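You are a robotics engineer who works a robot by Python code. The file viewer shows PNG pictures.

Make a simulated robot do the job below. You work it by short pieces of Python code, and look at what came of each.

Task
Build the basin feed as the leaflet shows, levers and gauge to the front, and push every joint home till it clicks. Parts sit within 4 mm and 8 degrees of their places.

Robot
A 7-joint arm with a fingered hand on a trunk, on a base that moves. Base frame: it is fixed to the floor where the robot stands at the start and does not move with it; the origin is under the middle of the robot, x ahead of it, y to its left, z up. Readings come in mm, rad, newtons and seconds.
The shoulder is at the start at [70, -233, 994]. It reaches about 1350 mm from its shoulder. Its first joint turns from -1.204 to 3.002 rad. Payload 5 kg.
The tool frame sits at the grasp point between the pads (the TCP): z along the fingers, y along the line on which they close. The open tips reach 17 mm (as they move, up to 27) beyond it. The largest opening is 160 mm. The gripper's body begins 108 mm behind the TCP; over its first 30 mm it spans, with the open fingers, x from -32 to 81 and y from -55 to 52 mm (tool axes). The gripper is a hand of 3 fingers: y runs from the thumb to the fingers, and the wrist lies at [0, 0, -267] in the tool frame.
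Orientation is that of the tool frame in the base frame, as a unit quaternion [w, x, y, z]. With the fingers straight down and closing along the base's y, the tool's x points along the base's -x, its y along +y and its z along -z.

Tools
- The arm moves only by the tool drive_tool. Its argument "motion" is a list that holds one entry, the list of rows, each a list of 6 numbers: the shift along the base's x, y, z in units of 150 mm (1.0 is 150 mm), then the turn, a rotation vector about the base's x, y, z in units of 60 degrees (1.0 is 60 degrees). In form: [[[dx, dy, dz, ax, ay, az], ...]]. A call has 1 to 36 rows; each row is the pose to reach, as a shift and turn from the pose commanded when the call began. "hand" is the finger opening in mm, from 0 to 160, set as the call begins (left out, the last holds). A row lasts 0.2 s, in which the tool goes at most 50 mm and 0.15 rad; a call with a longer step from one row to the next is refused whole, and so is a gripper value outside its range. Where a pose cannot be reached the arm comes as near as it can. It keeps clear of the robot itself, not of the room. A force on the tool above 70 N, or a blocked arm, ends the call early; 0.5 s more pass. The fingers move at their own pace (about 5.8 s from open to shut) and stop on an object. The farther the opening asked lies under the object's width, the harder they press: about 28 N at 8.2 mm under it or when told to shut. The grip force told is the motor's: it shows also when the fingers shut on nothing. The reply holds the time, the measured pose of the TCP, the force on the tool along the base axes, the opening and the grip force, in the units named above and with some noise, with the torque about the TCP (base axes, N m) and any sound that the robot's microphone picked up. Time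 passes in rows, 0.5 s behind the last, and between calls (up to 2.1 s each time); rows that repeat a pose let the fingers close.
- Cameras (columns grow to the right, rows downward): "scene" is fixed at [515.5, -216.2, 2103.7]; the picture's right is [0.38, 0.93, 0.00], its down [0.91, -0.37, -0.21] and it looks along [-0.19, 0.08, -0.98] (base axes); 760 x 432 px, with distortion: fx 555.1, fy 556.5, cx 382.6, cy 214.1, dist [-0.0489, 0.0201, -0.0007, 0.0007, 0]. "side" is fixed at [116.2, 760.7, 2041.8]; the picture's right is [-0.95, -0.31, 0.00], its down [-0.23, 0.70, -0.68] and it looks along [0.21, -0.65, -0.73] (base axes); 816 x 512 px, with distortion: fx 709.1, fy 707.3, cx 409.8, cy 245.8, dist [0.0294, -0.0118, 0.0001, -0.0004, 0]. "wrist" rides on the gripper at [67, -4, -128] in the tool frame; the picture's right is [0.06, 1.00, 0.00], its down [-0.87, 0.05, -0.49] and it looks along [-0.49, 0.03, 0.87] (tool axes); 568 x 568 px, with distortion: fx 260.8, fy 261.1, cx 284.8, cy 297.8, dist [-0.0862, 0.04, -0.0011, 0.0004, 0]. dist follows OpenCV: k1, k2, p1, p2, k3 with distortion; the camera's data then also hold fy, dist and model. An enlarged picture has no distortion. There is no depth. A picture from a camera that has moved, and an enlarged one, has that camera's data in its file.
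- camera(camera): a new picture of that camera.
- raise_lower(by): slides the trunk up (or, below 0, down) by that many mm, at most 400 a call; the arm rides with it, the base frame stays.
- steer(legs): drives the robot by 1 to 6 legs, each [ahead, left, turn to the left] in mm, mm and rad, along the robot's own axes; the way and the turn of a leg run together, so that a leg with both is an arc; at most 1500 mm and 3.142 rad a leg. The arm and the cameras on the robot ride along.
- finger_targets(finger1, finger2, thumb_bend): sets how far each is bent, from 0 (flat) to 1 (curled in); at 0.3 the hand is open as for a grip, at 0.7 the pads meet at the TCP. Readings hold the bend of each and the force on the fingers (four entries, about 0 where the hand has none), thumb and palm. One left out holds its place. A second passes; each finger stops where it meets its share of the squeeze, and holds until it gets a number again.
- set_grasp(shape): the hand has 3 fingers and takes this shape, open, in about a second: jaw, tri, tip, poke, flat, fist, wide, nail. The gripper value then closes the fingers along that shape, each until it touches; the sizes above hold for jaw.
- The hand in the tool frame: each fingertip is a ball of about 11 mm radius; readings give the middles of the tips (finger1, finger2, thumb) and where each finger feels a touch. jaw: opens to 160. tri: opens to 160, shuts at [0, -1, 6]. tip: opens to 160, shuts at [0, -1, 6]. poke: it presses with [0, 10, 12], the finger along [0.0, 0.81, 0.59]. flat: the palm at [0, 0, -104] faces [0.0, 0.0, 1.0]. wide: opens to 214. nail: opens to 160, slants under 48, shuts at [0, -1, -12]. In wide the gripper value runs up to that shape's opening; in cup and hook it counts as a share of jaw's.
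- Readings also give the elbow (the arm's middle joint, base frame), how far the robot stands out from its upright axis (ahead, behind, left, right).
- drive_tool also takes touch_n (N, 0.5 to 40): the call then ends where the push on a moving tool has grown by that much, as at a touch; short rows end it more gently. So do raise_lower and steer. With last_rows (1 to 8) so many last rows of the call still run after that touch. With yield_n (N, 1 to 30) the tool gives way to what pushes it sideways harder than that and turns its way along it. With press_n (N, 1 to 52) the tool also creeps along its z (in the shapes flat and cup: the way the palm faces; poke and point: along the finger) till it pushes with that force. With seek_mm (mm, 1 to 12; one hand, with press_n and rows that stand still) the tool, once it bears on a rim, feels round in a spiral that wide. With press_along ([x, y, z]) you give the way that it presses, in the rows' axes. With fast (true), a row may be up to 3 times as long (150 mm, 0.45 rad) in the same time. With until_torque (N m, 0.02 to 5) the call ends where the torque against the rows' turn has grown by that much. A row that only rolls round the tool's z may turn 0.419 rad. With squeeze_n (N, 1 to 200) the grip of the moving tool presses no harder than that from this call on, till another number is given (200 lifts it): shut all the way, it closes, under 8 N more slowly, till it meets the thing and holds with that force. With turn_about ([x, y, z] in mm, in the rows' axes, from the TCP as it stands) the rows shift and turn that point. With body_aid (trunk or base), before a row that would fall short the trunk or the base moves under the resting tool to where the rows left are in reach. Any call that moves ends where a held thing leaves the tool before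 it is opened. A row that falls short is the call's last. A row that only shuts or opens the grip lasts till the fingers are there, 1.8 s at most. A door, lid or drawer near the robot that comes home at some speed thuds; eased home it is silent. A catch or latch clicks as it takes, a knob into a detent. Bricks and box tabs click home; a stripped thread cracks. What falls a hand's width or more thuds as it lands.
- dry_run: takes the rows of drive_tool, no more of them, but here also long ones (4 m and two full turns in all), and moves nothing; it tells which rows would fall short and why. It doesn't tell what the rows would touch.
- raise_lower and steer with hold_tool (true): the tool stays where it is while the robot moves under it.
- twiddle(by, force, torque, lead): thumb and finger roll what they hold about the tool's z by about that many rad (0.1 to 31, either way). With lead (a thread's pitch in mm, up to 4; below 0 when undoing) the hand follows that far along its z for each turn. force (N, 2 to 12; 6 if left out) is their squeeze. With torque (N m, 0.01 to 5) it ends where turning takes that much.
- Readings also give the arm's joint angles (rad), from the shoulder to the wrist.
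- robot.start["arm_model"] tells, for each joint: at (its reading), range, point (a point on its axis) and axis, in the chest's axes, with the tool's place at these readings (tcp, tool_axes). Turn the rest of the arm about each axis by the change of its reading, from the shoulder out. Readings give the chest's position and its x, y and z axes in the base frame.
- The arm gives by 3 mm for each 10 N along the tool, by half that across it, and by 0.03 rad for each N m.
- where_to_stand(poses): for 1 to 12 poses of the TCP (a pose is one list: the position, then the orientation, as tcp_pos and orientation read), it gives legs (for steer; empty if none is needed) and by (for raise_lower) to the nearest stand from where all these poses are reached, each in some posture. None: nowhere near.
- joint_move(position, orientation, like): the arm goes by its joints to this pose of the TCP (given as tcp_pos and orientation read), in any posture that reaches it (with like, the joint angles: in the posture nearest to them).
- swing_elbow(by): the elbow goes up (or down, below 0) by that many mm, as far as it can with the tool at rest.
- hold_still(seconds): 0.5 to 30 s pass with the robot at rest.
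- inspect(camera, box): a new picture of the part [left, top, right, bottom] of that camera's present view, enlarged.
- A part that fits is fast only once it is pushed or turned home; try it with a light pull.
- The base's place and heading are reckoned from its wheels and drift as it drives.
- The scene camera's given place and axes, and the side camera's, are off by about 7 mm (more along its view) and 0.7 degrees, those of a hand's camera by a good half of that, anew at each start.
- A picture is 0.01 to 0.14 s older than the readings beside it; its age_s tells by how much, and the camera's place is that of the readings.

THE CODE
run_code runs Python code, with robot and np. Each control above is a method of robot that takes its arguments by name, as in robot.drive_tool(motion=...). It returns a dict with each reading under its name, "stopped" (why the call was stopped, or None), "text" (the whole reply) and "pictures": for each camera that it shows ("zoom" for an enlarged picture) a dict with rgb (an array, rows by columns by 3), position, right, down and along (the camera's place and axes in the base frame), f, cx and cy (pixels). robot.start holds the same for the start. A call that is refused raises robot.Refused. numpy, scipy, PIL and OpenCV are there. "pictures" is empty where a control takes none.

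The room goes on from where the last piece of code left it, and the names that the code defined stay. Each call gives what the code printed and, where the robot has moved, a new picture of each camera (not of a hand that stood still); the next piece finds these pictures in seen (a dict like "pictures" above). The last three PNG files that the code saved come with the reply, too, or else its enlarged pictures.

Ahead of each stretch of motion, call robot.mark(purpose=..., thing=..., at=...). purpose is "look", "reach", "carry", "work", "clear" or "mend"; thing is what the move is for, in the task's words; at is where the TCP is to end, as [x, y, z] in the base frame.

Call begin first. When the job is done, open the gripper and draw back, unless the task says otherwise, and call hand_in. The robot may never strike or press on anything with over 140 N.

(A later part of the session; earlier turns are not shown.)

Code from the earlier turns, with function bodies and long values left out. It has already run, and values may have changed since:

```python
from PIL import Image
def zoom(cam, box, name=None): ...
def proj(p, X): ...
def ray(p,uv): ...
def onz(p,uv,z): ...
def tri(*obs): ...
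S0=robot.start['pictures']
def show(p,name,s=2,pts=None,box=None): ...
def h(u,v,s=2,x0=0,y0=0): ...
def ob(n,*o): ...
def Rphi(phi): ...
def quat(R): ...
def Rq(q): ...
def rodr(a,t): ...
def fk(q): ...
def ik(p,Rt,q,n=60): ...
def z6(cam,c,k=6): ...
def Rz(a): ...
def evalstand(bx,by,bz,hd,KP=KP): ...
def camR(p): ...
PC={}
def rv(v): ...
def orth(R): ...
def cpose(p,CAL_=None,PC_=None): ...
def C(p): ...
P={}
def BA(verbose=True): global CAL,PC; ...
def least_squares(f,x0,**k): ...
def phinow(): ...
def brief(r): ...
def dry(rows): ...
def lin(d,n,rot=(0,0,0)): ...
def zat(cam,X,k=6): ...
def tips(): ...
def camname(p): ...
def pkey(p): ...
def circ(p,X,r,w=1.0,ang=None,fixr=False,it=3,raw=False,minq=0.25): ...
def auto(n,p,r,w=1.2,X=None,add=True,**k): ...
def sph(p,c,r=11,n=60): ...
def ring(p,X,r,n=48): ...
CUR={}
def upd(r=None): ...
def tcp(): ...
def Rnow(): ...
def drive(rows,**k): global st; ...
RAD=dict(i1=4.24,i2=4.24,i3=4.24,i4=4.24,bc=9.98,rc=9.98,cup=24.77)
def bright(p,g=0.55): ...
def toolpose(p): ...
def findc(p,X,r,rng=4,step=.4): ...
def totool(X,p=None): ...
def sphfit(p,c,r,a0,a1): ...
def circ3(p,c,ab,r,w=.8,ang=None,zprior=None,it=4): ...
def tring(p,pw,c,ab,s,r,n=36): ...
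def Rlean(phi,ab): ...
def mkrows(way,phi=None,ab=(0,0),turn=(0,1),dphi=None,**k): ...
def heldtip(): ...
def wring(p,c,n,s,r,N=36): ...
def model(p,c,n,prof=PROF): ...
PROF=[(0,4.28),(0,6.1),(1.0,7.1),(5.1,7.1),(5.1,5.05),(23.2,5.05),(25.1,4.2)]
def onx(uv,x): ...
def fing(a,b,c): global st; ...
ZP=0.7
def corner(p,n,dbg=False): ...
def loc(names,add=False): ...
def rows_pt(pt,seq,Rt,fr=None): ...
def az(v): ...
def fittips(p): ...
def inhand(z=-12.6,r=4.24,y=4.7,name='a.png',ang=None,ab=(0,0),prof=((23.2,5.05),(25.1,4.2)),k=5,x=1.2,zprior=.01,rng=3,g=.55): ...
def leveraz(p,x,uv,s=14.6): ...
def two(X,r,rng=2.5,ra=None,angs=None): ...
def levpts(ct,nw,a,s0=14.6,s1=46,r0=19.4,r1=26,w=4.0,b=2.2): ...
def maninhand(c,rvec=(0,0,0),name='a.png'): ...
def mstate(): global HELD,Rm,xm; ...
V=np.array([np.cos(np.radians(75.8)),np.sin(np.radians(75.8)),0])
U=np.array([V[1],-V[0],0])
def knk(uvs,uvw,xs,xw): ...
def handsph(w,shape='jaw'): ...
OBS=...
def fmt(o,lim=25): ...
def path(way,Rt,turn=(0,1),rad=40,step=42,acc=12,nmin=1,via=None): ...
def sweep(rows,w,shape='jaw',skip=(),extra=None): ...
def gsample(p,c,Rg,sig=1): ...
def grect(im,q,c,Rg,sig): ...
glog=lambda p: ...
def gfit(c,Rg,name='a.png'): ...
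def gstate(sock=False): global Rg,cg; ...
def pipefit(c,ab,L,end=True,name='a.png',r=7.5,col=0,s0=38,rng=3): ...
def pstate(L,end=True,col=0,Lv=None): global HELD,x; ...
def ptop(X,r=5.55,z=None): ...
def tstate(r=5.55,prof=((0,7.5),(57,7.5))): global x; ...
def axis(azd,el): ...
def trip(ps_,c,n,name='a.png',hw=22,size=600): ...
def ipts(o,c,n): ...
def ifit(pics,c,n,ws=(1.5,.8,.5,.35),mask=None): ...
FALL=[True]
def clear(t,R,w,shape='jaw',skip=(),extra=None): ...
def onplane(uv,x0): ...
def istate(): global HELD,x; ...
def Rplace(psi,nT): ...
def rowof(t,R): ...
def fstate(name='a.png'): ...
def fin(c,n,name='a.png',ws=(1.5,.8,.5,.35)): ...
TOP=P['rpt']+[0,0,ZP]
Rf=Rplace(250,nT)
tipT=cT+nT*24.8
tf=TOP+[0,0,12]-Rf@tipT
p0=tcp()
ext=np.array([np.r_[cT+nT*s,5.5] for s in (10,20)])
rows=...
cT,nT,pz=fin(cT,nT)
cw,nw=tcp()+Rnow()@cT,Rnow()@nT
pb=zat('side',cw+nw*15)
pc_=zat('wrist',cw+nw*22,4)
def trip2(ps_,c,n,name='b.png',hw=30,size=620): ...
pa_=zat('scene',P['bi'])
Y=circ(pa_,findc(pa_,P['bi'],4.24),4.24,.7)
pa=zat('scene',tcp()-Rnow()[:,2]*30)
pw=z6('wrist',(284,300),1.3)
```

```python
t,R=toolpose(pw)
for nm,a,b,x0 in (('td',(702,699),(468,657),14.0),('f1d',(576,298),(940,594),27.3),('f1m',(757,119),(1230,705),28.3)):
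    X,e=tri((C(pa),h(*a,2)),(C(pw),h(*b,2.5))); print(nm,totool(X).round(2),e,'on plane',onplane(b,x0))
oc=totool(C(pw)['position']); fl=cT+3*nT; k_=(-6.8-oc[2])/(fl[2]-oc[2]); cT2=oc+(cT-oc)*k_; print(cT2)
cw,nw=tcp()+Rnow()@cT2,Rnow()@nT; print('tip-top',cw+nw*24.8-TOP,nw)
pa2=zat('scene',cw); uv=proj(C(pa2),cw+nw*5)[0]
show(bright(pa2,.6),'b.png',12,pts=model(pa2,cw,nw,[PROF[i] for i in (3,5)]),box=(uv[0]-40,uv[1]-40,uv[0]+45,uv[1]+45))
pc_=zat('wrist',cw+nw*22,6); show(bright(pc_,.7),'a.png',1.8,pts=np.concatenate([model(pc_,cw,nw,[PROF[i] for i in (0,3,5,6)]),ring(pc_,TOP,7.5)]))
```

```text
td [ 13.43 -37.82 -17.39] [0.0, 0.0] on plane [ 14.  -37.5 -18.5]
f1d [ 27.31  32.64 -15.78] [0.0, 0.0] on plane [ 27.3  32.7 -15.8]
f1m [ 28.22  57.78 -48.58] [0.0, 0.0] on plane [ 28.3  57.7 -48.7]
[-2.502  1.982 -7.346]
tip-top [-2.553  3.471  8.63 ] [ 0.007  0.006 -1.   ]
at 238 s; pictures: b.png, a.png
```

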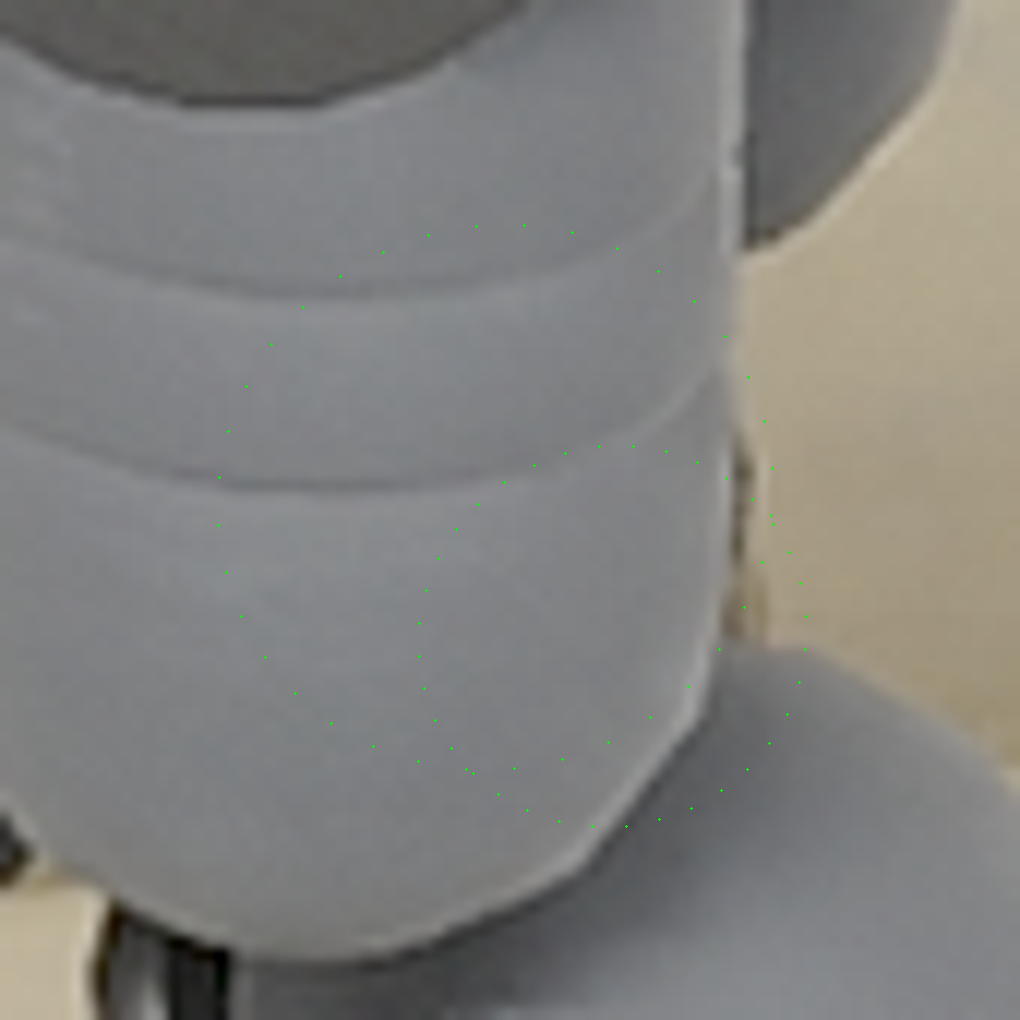

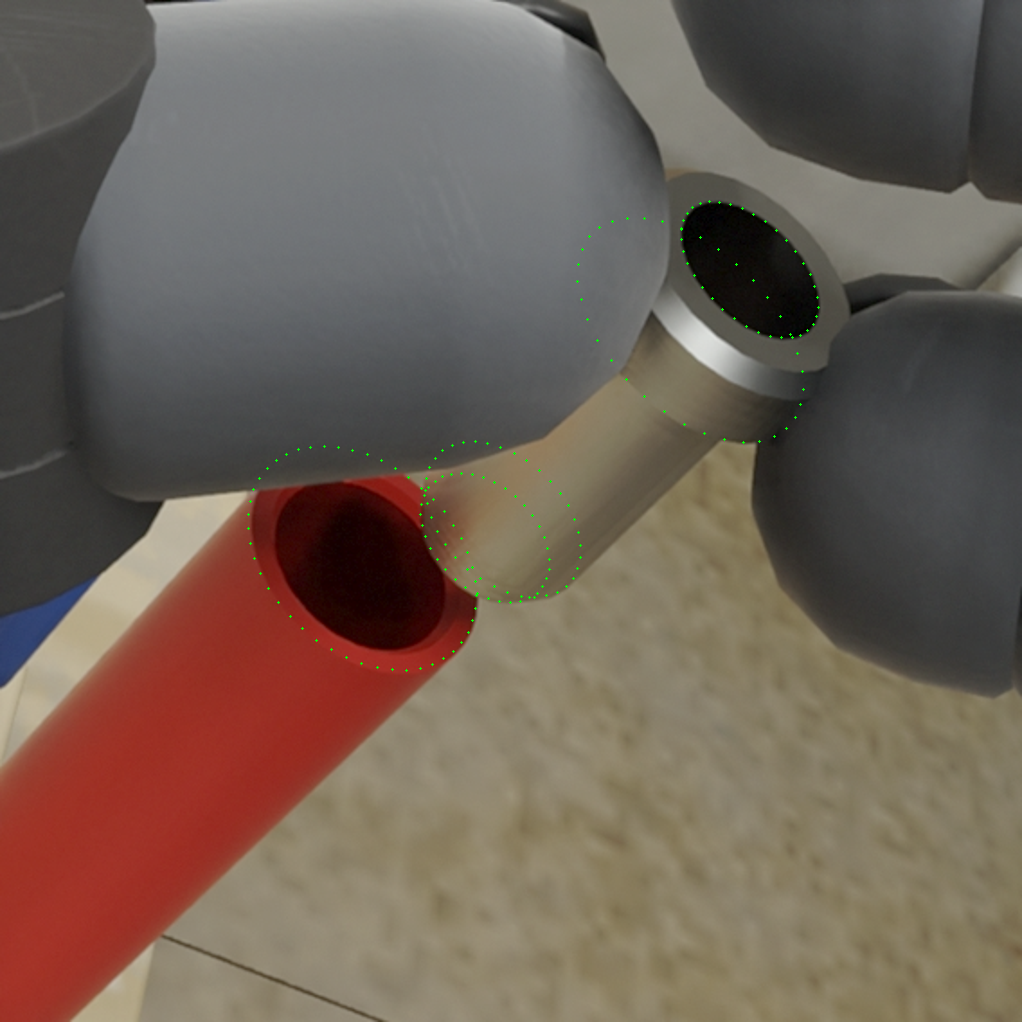

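```python
vd=(cT2-oc)/np.linalg.norm(cT2-oc); tipT=cT2+nT*24.8; vt=(tipT-oc)/np.linalg.norm(tipT-oc)
cT3=cT2+vd*.45; tipT=tipT+vt*1.15; nT3=(tipT-cT3)/np.linalg.norm(tipT-cT3)
Rf=Rplace(250,nT3)
robot.mark(purpose='work',thing='pipe insert',at=[float(v) for v in TOP+[0,0,-19]-Rf@tipT])
r=drive(rows_pt(tipT,[TOP+[-.8,.8,5.5],TOP+[0,0,2.2]],Rf,fr=[.7,1]))
def hstate():
    loc(['cl','h1','h2','h3','bi','rpt'])
    cw,nw=tcp()+Rnow()@cT3,Rnow()@nT3; print('tip-top',tcp()+Rnow()@tipT-TOP,nw)
    pc_=zat('wrist',cw+nw*18,6); show(bright(pc_,.7),'a.png',1.8,pts=np.concatenate([model(pc_,cw,nw,[PROF[i] for i in (0,3,5,6)]),ring(pc_,TOP,7.5)]))
hstate()
```

```text
t 238.5 tcp [282.7, -309.7, 1119.0] phi 323.0 tilt [-335. -922.] F [-0.7, -0.9, -0.1] T [0.0, -0.01, 0.02] w 2.4 g 6.1 stop None
   tips [[15.2, 7.1, -13.1], [-14.7, 13.2, -10.9], [0.0, -14.3, -13.1]] ff [0.1, 4.2, 0.0, 0.1, 4.5, 0.1] q [-0.813, 2.506, -0.56, 2.035, -1.316, -0.129, -0.709]
    touch : [None, [-10.3, 6.0, -10.1], [-4.4, -6.3, -10.9]]
    joints allow a turn about the tool's z of : [3.665, -2.269]
   cam-tcp [ 281.25 -310.89 1120.09] phi 322.94 tilt [-334.1 -922.1]
loc [] skip ['cl1', 'cl2', 'cl3', 'cl4', 'h1', 'h2', 'h3', 'bi', 'rpt'] res 0.00 true [ 281.25 -310.89 1120.09] minus raw [0. 0. 0.] phi 322.94 tilt [-334.1 -922.1]
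tip-top [ 0.136 -3.247  5.672] [-0.005 -0.002 -1.   ]
at 239 s; pictures: scene, wrist, side, a.png
```

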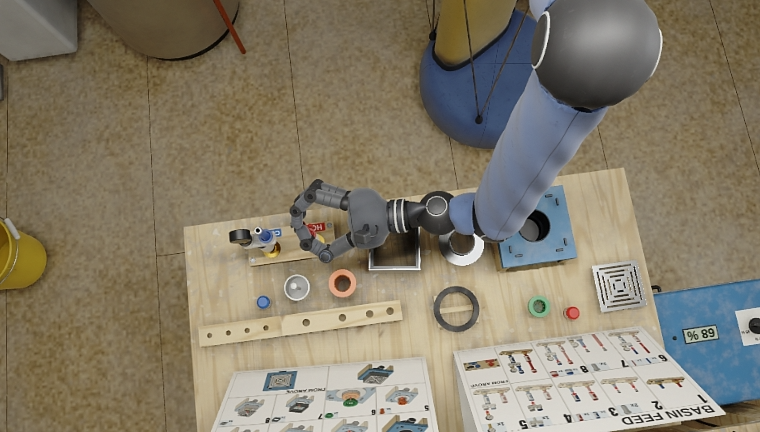

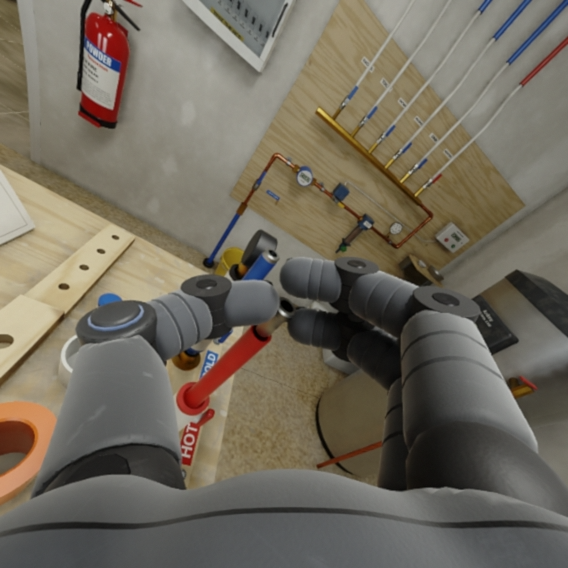

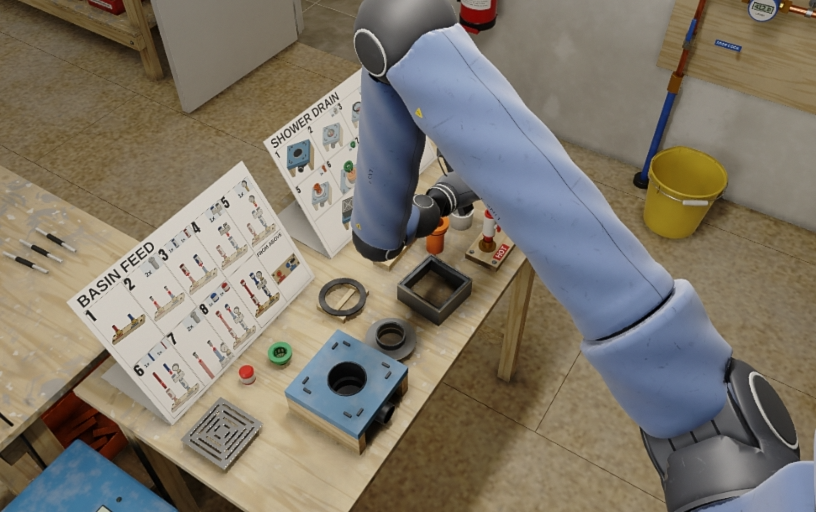

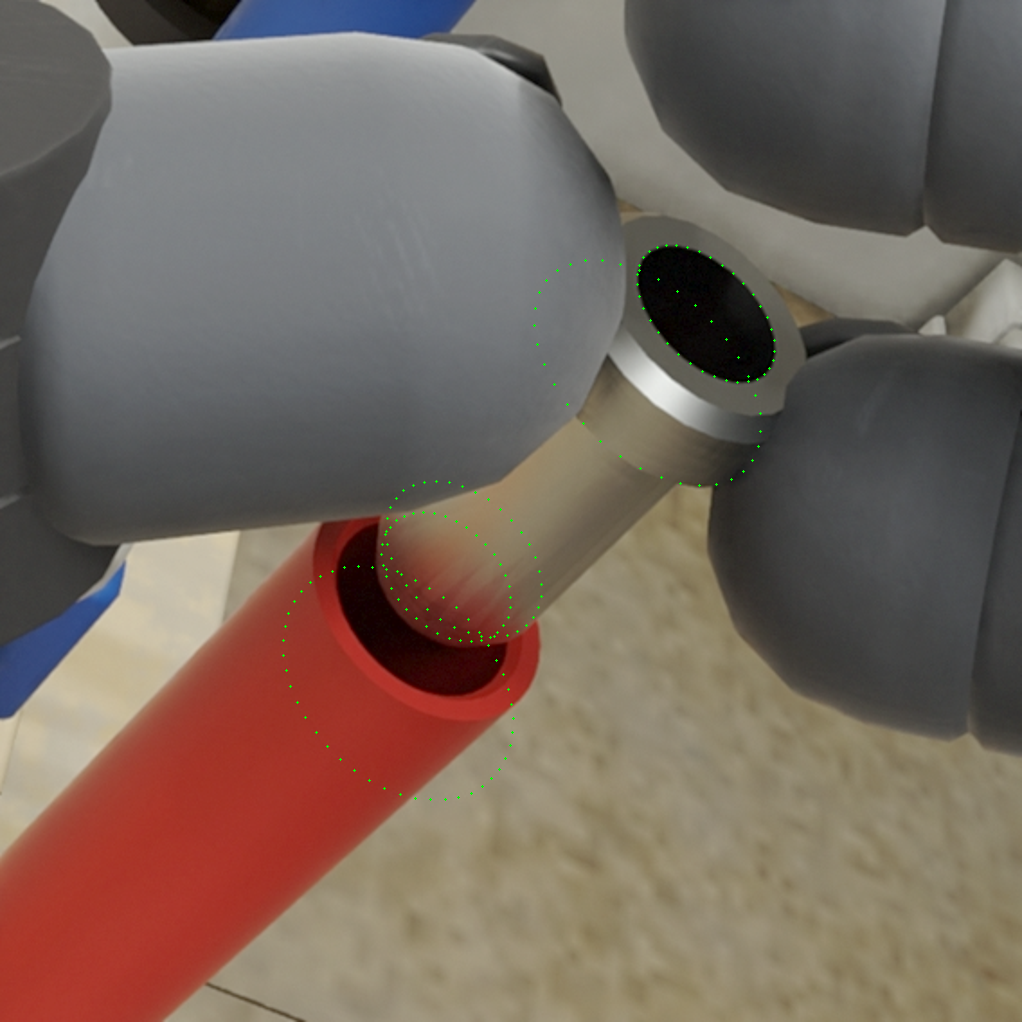

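```python
def seed(d):
    upd(); cpose(CUR['pic']); PC[CUR['pic']['_k']]=np.r_[d,0,0,0]; print('seed',toolpose(CUR['pic'])[0]-tcp())
seed([-.3,2.9,-3.4]); hstate()
```

```text
seed [-0.3  2.9 -3.4]
loc ['cl1', 'cl4', 'h1', 'h2', 'h3', 'bi', 'rpt'] skip ['cl2', 'cl3'] res 0.16 true [ 280.91 -308.03 1116.1 ] minus raw [-0.34  2.86 -3.99] phi 322.79 tilt [-333.7 -921.8]
tip-top [-0.2   -0.325  1.704] [-0.005  0.001 -1.   ]
at 239 s; pictures: a.png
```

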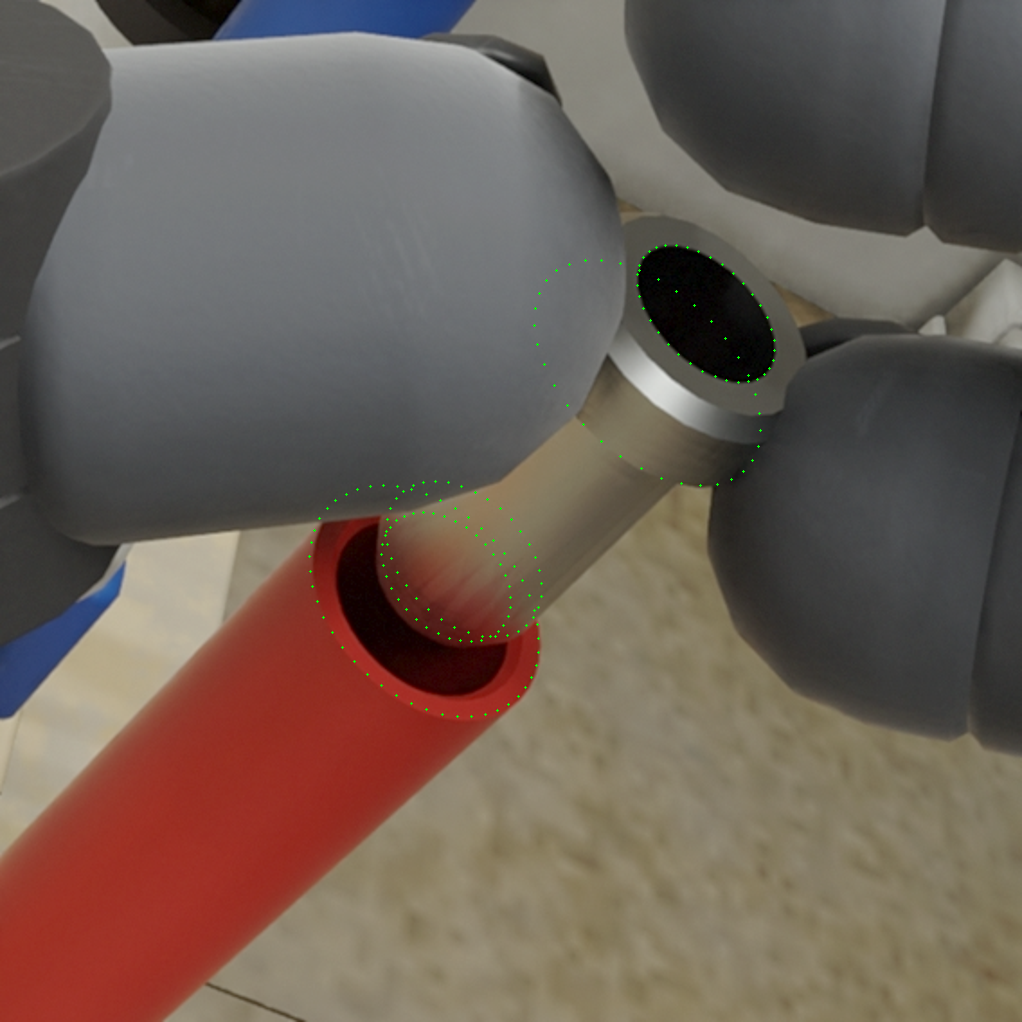

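```python
r=drive(rows_pt(tipT,[TOP+[0,0,z] for z in (-.5,-3,-7,-11,-15,-18,-19)],Rnow()),touch_n=2.5)
seed([-.3,2.8,-3.2]); hstate()
```

```text
t 240.3 tcp [282.6, -309.3, 1098.7] phi 323.0 tilt [-335. -922.] F [0.7, 0.6, 1.4] T [0.0, -0.06, 0.01] w 2.5 g 6.0 stop None
   tips [[15.2, 7.1, -13.1], [-14.7, 13.2, -10.9], [-0.4, -13.9, -14.0]] ff [0.0, 4.3, 0.0, 0.0, 4.9, 0.0] q [-0.855, 2.489, -0.532, 2.019, -1.319, -0.134, -0.686]
    touch : [None, [-11.4, 6.0, -9.6], [-5.0, -5.5, -9.6]]
    joints allow a turn about the tool's z of : [3.665, -2.269]
   cam-tcp [ 281.42 -310.9  1099.11] phi 322.89 tilt [-335.1 -921.8]
seed [-0.3  2.8 -3.2]
loc ['cl4', 'h1', 'h2', 'h3', 'bi'] skip ['cl1', 'cl2', 'cl3', 'rpt'] res 0.06 true [ 281.28 -307.82 1096.  ] minus raw [-0.14  3.08 -3.12] phi 322.74 tilt [-332.7 -922. ]
tip-top [  0.209  -0.117 -18.407] [-0.003  0.001 -1.   ]
at 240 s; pictures: scene, wrist, side, a.png
```

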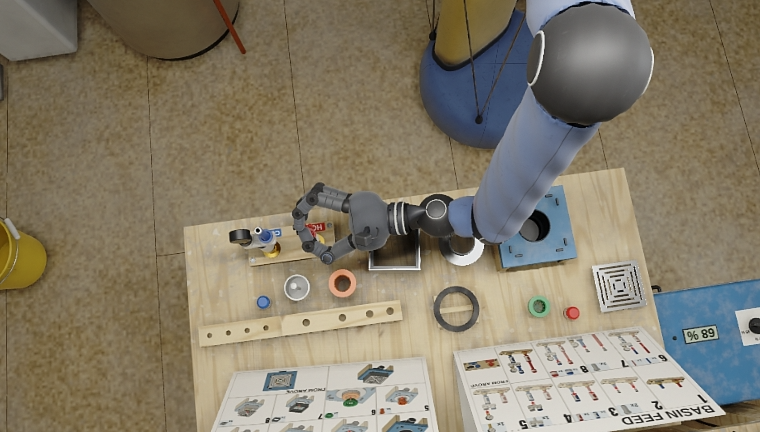

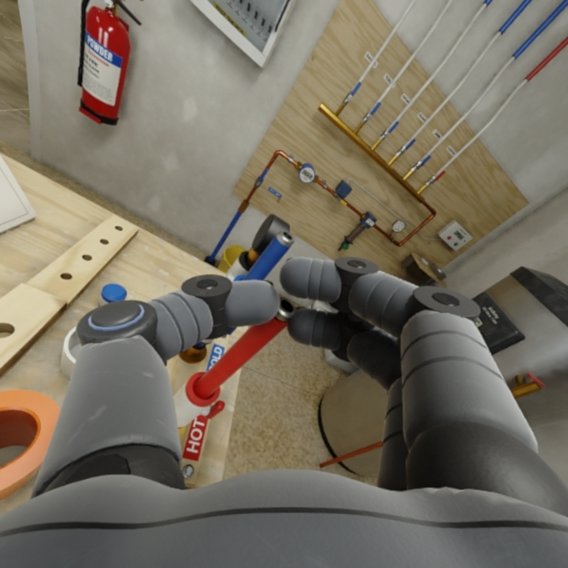

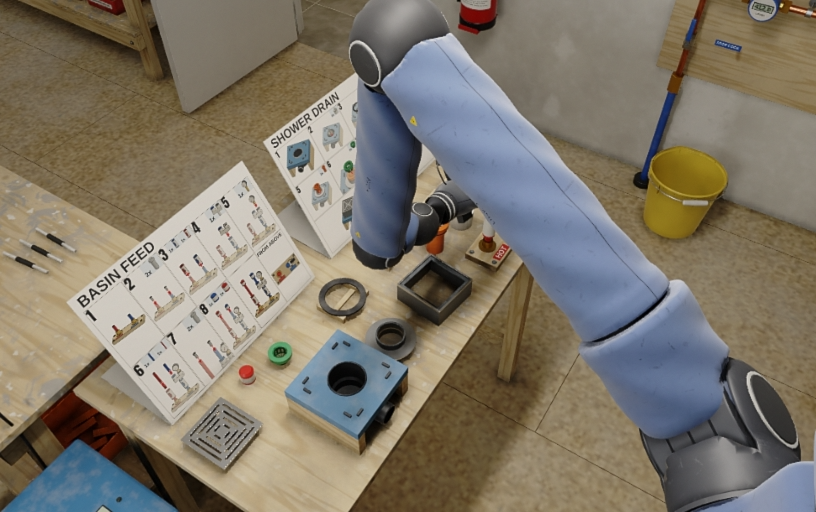

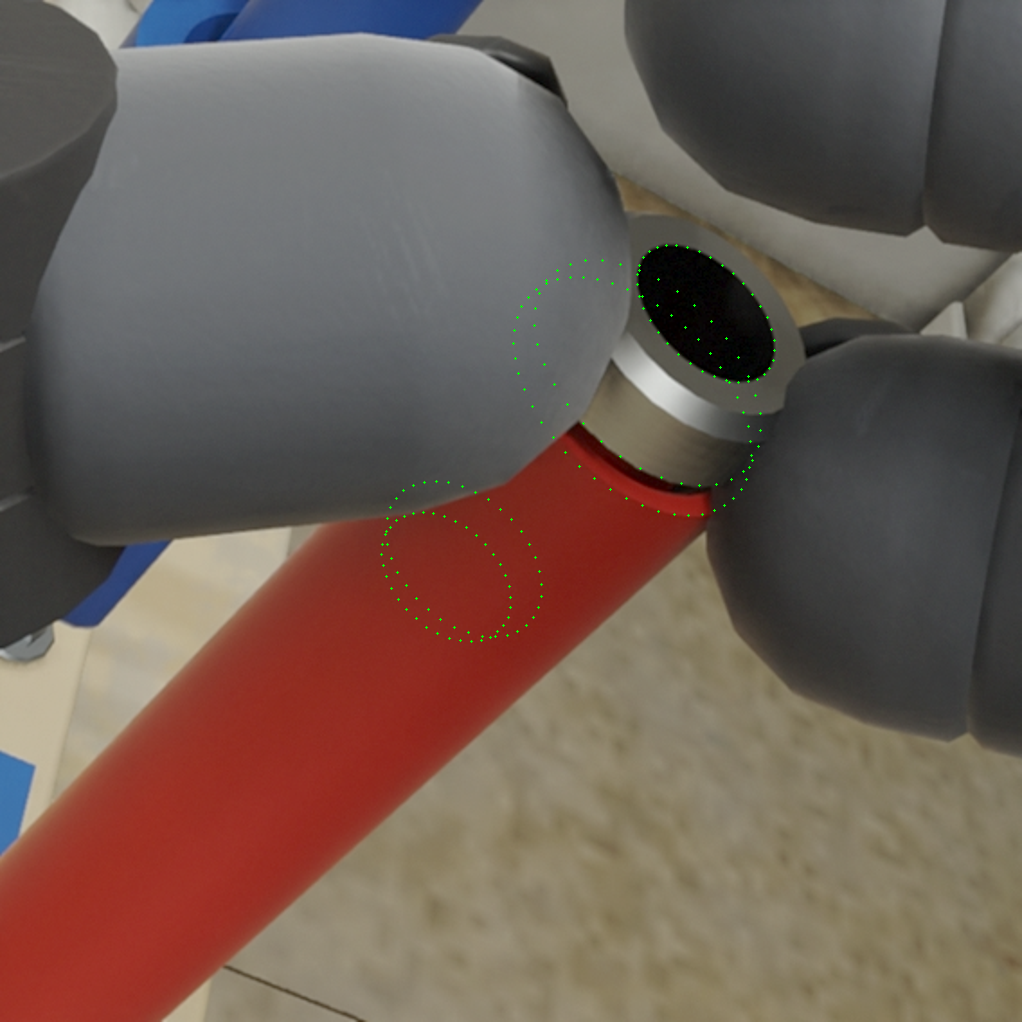

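```python
b_=-axis(250,0)
robot.mark(purpose='clear',thing='pipe insert',at=[float(v) for v in tcp()+b_*70+[0,0,40]])
rows=[np.r_[(b_*a+[0,0,s])/150,0,0,0] for a,s in ((0,0),(0,1),(3,6),(15,17),(38,30),(60,38),(70,40))]
r=drive(rows,hand=30,squeeze_n=25)
RAD.pop('rpt'); P['ri']=TOP+[0,0,5.1]; OBS['rpt']=(P['ri'],7.5)
seed([-.3,2.8,-3.2]); loc(['cl','h1','h2','h3','h4','bi'])
pw=zat('wrist',P['ri'],6); show(bright(pw,.7),'a.png',1.5,pts=ring(pw,P['ri'],4.24))
pa=zat('scene',P['rc']+[-10,-10,0],4); Y=circ(pa,findc(pa,P['rc'],9.98),9.98,.7); print('red cap',Y[:4]); show(pa,'b.png',2,pts=Y[4])
pa_=zat('scene',P['bc']); Y=circ(pa_,findc(pa_,P['bc'],9.98),9.98,.7); print('blue cap',Y[:4])
pa_=zat('scene',P['ri']); Y=circ(pa_,findc(pa_,P['ri'],4.24),4.24,.7); print('ri',Y[:4])
```

```text
t 243.2 tcp [305.5, -242.7, 1138.8] phi 322.9 tilt [-332. -923.] F [0.6, 0.2, 0.3] T [-0.01, 0.0, 0.03] w 27.5 g 0.1 stop None
   tips [[15.1, 25.3, -12.4], [-15.0, 25.1, -10.6], [0.2, -26.2, -12.7]] ff [0.0, 0.1, 0.0, 0.1, 0.0, 0.0] q [-0.798, 2.567, -0.45, 2.089, -1.398, -0.038, -0.677]
    joints allow a turn about the tool's z of : [3.665, -2.269]
   cam-tcp [ 304.69 -244.27 1138.7 ] phi 322.81 tilt [-332.9 -922. ]
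seed [-0.3  2.8 -3.2]
loc ['h1', 'h2', 'h3', 'h4', 'bi'] skip ['cl1', 'cl2', 'cl3', 'cl4'] res 0.03 true [ 304.21 -242.31 1135.35] minus raw [-0.49  1.96 -3.35] phi 322.65 tilt [-332.5 -921.7]
red cap (array([636.742, 164.282, 889.106]), np.float64(9.995333335605123), 0.02836925598521555, 1.0)
blue cap (array([ 362.247, -454.801,  889.012]), np.float64(9.997760734937984), 0.030278566909936095, 1.0)
ri (array([ 280.54 , -300.877, 1094.35 ]), np.float64(4.1955768081880045), 0.02388945027838109, 1.0)
at 243 s; pictures: scene, wrist, side, a.png, b.png
```

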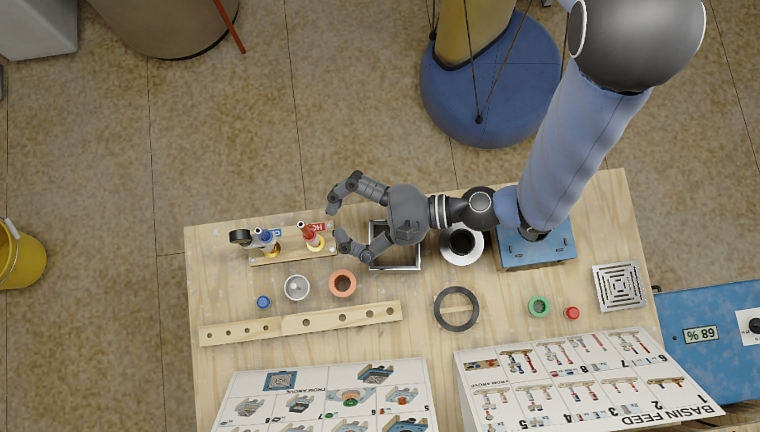

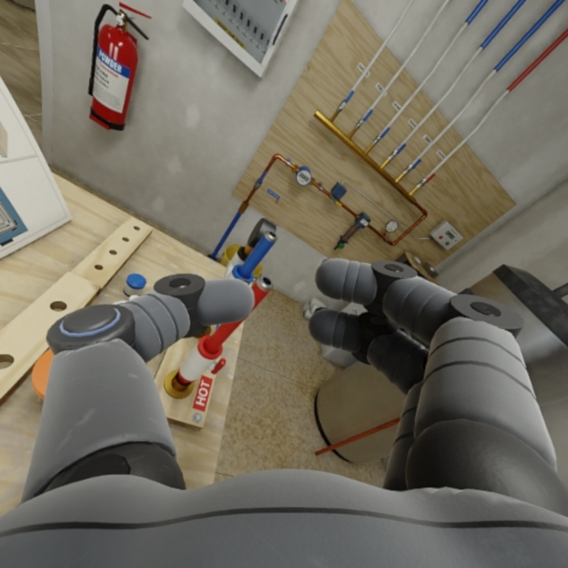

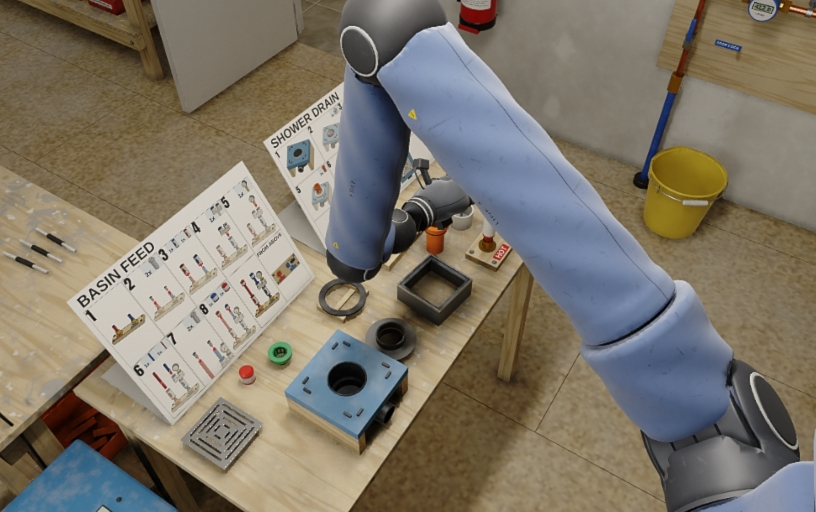

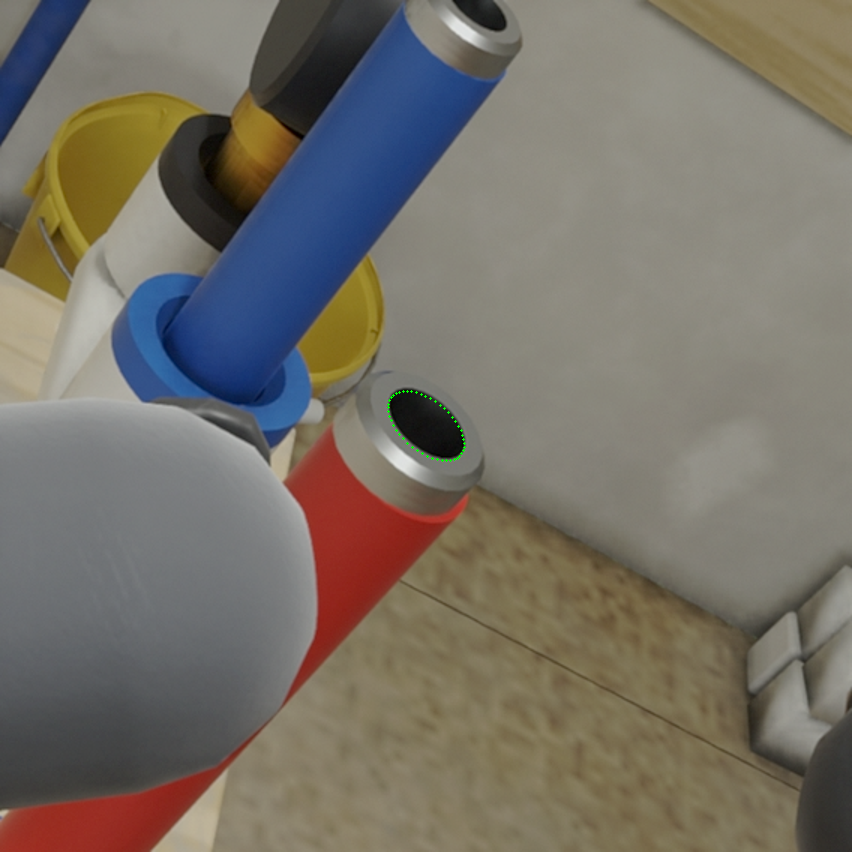

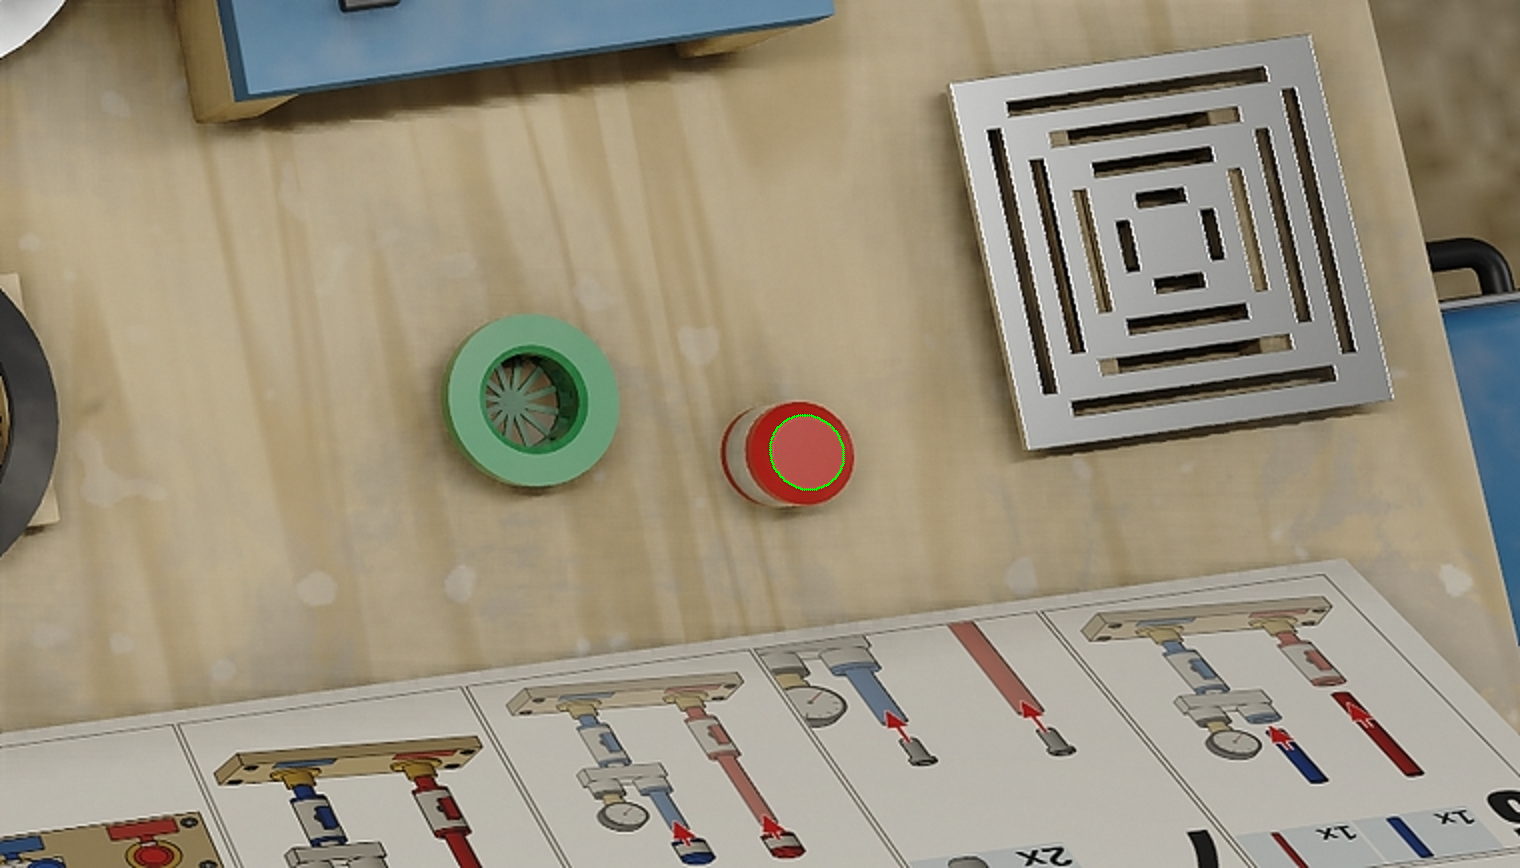

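```python
P['ri']=np.array([280.5,-300.5,1094.35]); RAD['ri']=4.24; P['rc']=np.array([636.8,164.2,889.1])
q=C(pa); P['gr']=onz(q,h(533,400,2),885); pg_=zat('side',P['gr']); 
A1=onz(q,h(1345,560,2),858); A2=onz(q,h(0,730,2),858); A3,e=tri((C(S0['scene']),(725,415)),(C(S0['side']),(68,300))); print(A1,A2,A3,e)
LN=np.cross(A1-A2,A3-A1); LN/=np.linalg.norm(LN); LN*=np.sign(LN[2]); print(LN)
print(two(P['gr'],23,rng=6))
gc=[onz(q,h(*uv,2),877.1) for uv in ((949,84),(1028,449))]; print(gc)
OBS['gr']=(np.r_[P['gr'][:2],890],24)
_clear2=clear
def clear(t,R,w,shape='jaw',skip=(),extra=None):
    o=_clear2(t,R,w,shape,skip,extra); S=handsph(w,shape)
    if extra is not None: S=np.r_[S,extra]
    X=t+S[:,:3]@R.T; vv=(X-P['g0'])@V; uu=(X-P['g0'])@U
    o['leaf']=(np.maximum(np.maximum((X-(P['g0']*[1,1,0]+85*U+[0,0,857]))@LN,vv-175),X[:,2]-1125)-S[:,3]).min()
    o['leaf2']=(np.maximum(np.maximum((X-A1)@LN,190-vv),X[:,2]-1125)-S[:,3]).min()
    def box(c,u0,u1,v0,v1): a=(X-c)@U; b=(X-c)@V; return (np.linalg.norm(np.maximum(np.c_[np.maximum(u0-a,a-u1),np.maximum(v0-b,b-v1),X[:,2]-c[2]],0),axis=1)-S[:,3]).min()
    o['box']=box(P['bx']+[0,0,6],-165,0,-165,0); o['grate']=box(gc[1],-102,0,0,102); return o
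for ph in (170,185,200,215,230): print(ph,fmt(clear(P['rc']-Rphi(ph)@[1.4,3.2,-4.5],Rphi(ph),32),40))
for ph in (150,165,180,195,205,215,223,240,255,270): print(ph,fmt(clear(P['bc']-Rphi(ph)@[1.4,3.2,-4.5],Rphi(ph),30),30),[fmt(clear(P['bi']+[0,0,10]-Rphi(ph)@[1.4,3.8,-5.5],Rphi(ph),w,skip=('bpt',))) for w in (17,28)])
```

```text
[722.103 299.835 858.   ] [624.889 -66.846 858.   ] [ 867.466  255.837 1123.663] [0.9, 0.9]
[-0.839  0.223  0.496]
   scene [596.19 102.2  885.  ] r 23.43 inl 0.95
   side [595.24 104.55 885.  ] r 23.39 inl 0.98
  two [596.38 102.95 882.2 ] [0.0, 0.0]
[596.378 102.945 882.203]
[array([560.551, 249.72 , 877.1  ]), array([659.713, 224.917, 877.1  ])]
170 {'gr': 2.7, 'table': 8.3, 'grate': 16.8, 'leaf2': 28.9}
185 {'table': 8.3, 'gr': 11.0, 'grate': 14.0, 'leaf2': 29.9}
200 {'table': 8.3, 'grate': 13.9, 'gr': 22.9, 'leaf2': 23.5}
215 {'table': 8.3, 'grate': 16.6, 'leaf2': 18.2, 'gr': 33.0}
230 {'table': 8.3, 'leaf2': 13.6, 'grate': 22.5, 'gr': 32.5}
150 {'cup': -1.4, 'bc': 2.0, 'rack': 3.5, 'rack2': 3.7, 'table': 8.1, 'knob': 9.8, 'mk': 17.5} [{'gauge': -2.9}, {'gauge': -4.6, 'rpt': 23.5}]
165 {'cup': -1.3, 'bc': 2.0, 'table': 8.1, 'knob': 8.3, 'rack2': 8.6, 'rack': 8.8, 'mk': 19.0} [{'gauge': -3.5}, {'gauge': -5.0}]
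180 {'bc': 2.0, 'cup': 3.1, 'table': 8.1, 'knob': 11.5, 'rack2': 14.6, 'rack': 15.9, 'mk': 29.3} [{'gauge': -3.1}, {'gauge': -4.6, 'rpt': 23.9}]
195 {'cup': -1.2, 'bc': 2.0, 'rack2': 7.8, 'table': 8.1, 'knob': 8.3, 'rack': 22.0} [{'gauge': -0.5, 'rpt': 24.5}, {'gauge': -1.8, 'rpt': 21.0}]
205 {'cup': -1.6, 'bc': 2.0, 'rack2': 3.5, 'knob': 6.4, 'table': 8.1, 'rack': 26.4} [{'gauge': 2.2}, {'gauge': 2.2, 'rpt': 23.3}]
215 {'cup': -0.3, 'rack2': -0.2, 'bc': 2.0, 'table': 8.1, 'knob': 13.5} [{'gauge': 5.6}, {'gauge': 6.5}]
223 {'rack2': -2.6, 'bc': 2.0, 'cup': 4.0, 'table': 8.1, 'knob': 22.1} [{'gauge': 8.4}, {'gauge': 9.9}]
240 {'rack2': -5.8, 'bc': 2.0, 'table': 8.1, 'cup': 17.3} [{'gauge': 9.1}, {'gauge': 12.5}]
255 {'rack2': -6.6, 'bc': 2.0, 'table': 8.1, 'rack': 22.9, 'cup': 26.4} [{'gauge': 5.0}, {'gauge': 7.2}]
270 {'rack2': -5.9, 'bc': 2.0, 'table': 8.1, 'rack': 14.5} [{'gauge': 2.3}, {'gauge': 2.3}]
at 243 s; pictures: 1432_zoom.png, 1433_zoom.png, 1434_zoom.png
```

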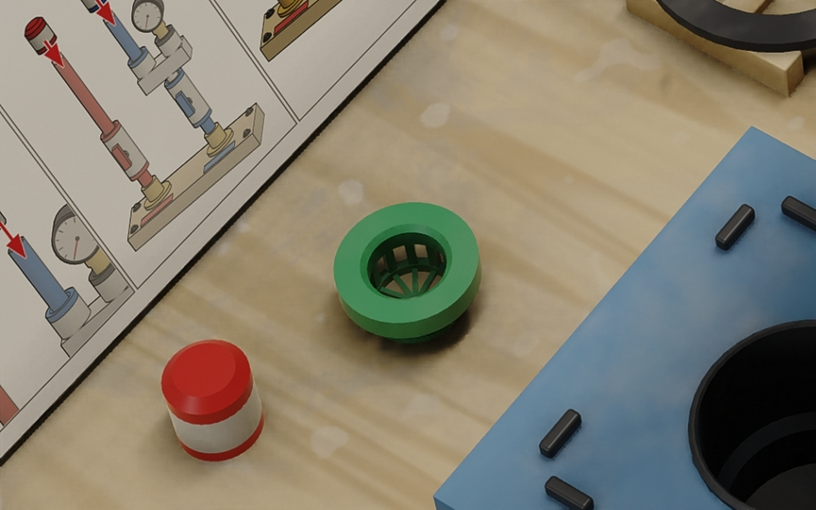

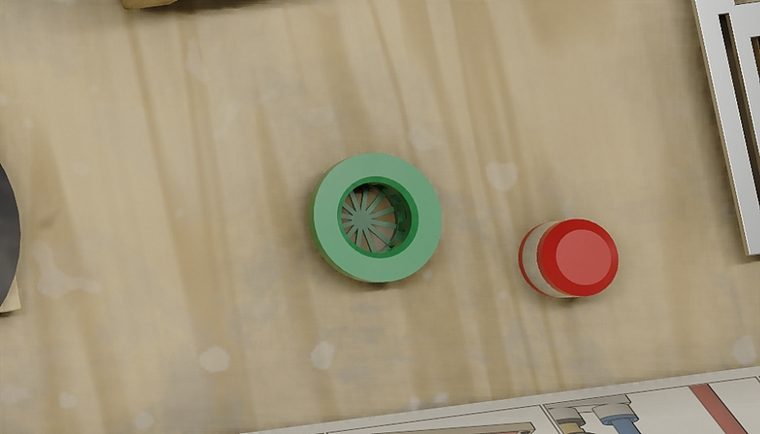

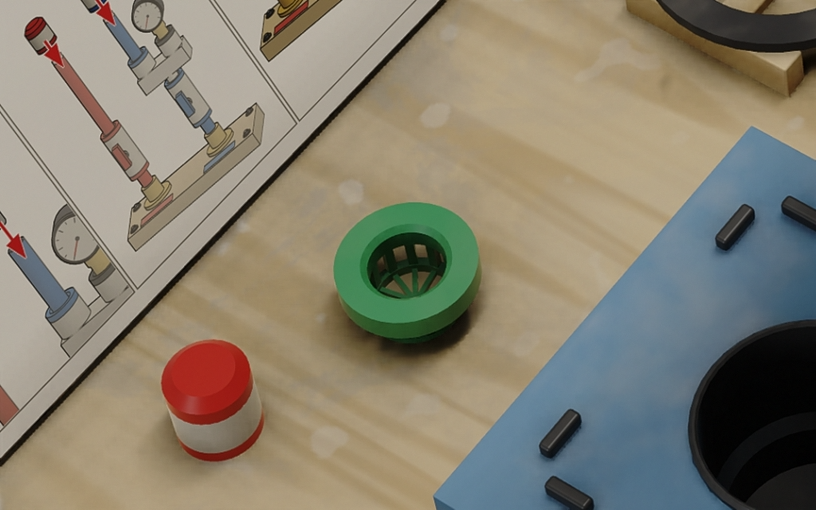

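```python
P['gr']=np.array([596.38,102.95,882.2]); RAD['gr']=23.45; RAD['rc']=9.98
GC=np.array([1.4,3.2,-4.5]); Rt=Rphi(210); tg=P['rc']-Rt@GC; OBS['rc']=(P['rc'],14)
print(fmt(clear(tcp(),Rnow(),160),70))
rows=path([np.array([480,20,1100.]),tg+[0,0,130],tg+[0,0,34]],Rt,turn=(0.03,.8),rad=[100,60],acc=9,step=32,nmin=22); sweep(rows[:10],160); sweep(rows[:18],90); sweep(rows,50); dry(rows)
p0=tcp(); print(np.array([np.r_[p0+r_[:3]*150,p0+r_[:3]*150+rv(r_[3:]*np.radians(60))@Rnow()@[0,0,-267]] for r_ in rows]).round()[::3])
```

```text
{}
10 rows, clearances {}
18 rows, clearances {}
23 rows, clearances {'rc': 19.4}
23 every row is in reach
fingertips at the last pose, as now bent (base frame): [[616.0, 174.0, 933.0], [643.0, 189.0, 932.0], [655.0, 136.0, 934.0]]
[[ 307. -238. 1135.  396.    8. 1188.]
 [ 346. -180. 1127.  456.   44. 1222.]
 [ 399. -101. 1116.  521.   79. 1271.]
 [ 453.  -23. 1104.  564.  104. 1310.]
 [ 513.   47. 1081.  592.  119. 1326.]
 [ 578.  108. 1047.  607.  129. 1312.]
 [ 634.  157.  993.  634.  157. 1260.]
 [ 640.  162.  924.  640.  162. 1191.]]
at 243 s; pictures: scene, wrist, side
```

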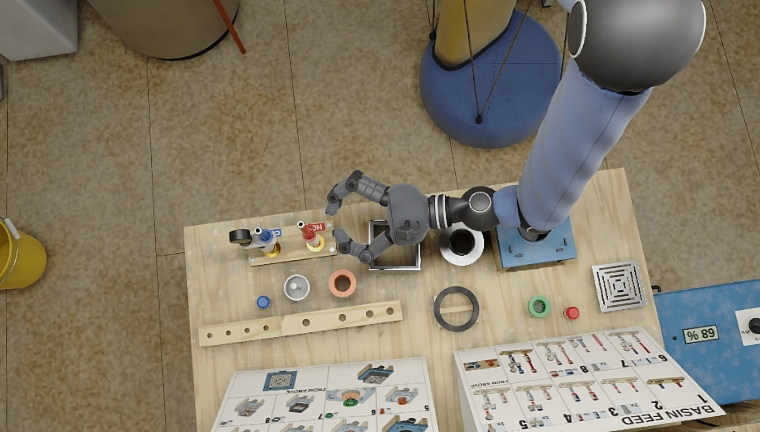

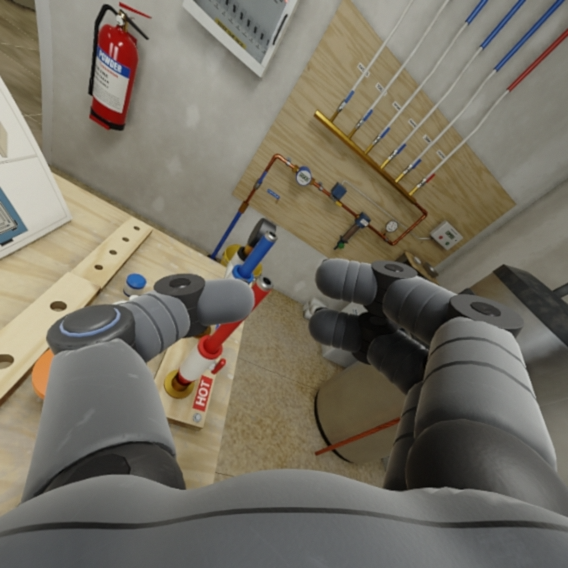

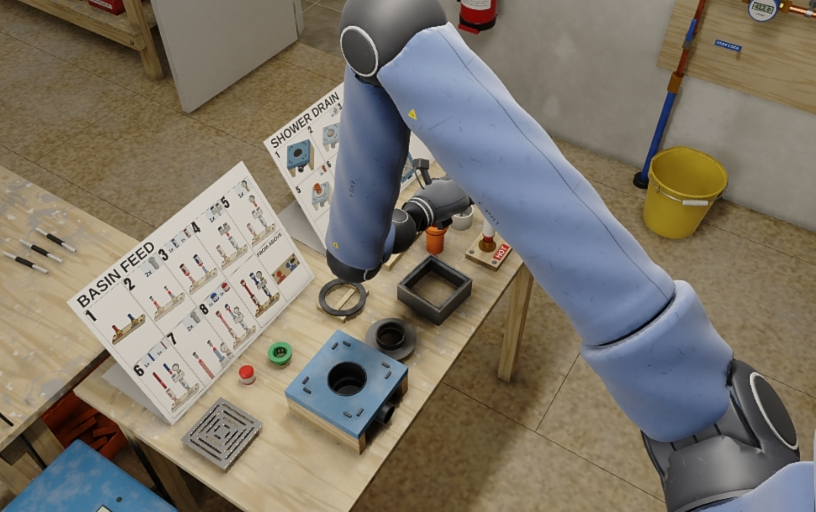

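```python
robot.mark(purpose='reach',thing='red cap',at=[float(v) for v in tg])
st=robot.set_grasp(shape='jaw')
r=drive(rows,hand=35)
loc(['rc','gr']); print('cap in tool',totool(P['rc']))
pw=zat('wrist',P['rc'],3); show(bright(pw,.7),'a.png',1.5,pts=ring(pw,P['rc'],9.98))
print(two(P['ri'],4.22),two(P['bi'],4.22))
```

```text
t 249.7 tcp [640.6, 159.4, 919.9] phi 209.7 tilt [-5.  3.] F [0.3, 0.4, 0.3] T [-0.02, 0.03, 0.02] w 35.3 g 0.1 stop None
   tips [[14.7, 27.3, 5.7], [-15.5, 28.2, 6.2], [-0.4, -30.1, 4.9]] ff [0.1, 0.0, 0.2, 0.0, 0.1, 0.1] q [-0.892, 2.234, 0.34, 1.686, -0.874, 0.323, 0.431]
    joints allow a turn about the tool's z of : [2.618, -3.665]
   cam-tcp [641.41 157.11 920.51] phi 209.75 tilt [-5.   2.3]
loc ['rc', 'gr'] skip [] res 0.00 true [641.   157.88 920.36] minus raw [-0.41  0.77 -0.15] phi 209.78 tilt [-5.2  2.7]
cap in tool [ 0.405  7.42  31.3  ]
   scene [ 280.51 -300.77 1094.35] r 4.19 inl 1.00
   side [ 283.01 -299.14 1094.35] r 4.07 inl 0.52
  two [ 281.83 -300.24 1094.17] [1.4, 1.4]
   scene [ 261.56 -379.31 1094.6 ] r 4.18 inl 1.00
   side [ 260.9  -380.82 1094.6 ] r 4.44 inl 0.50
  two [ 261.24 -379.4  1095.45] [0.6, 0.6]
[ 281.828 -300.24  1094.172] [ 261.241 -379.4   1095.45 ]
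at 250 s; pictures: scene, wrist, side, a.png
```

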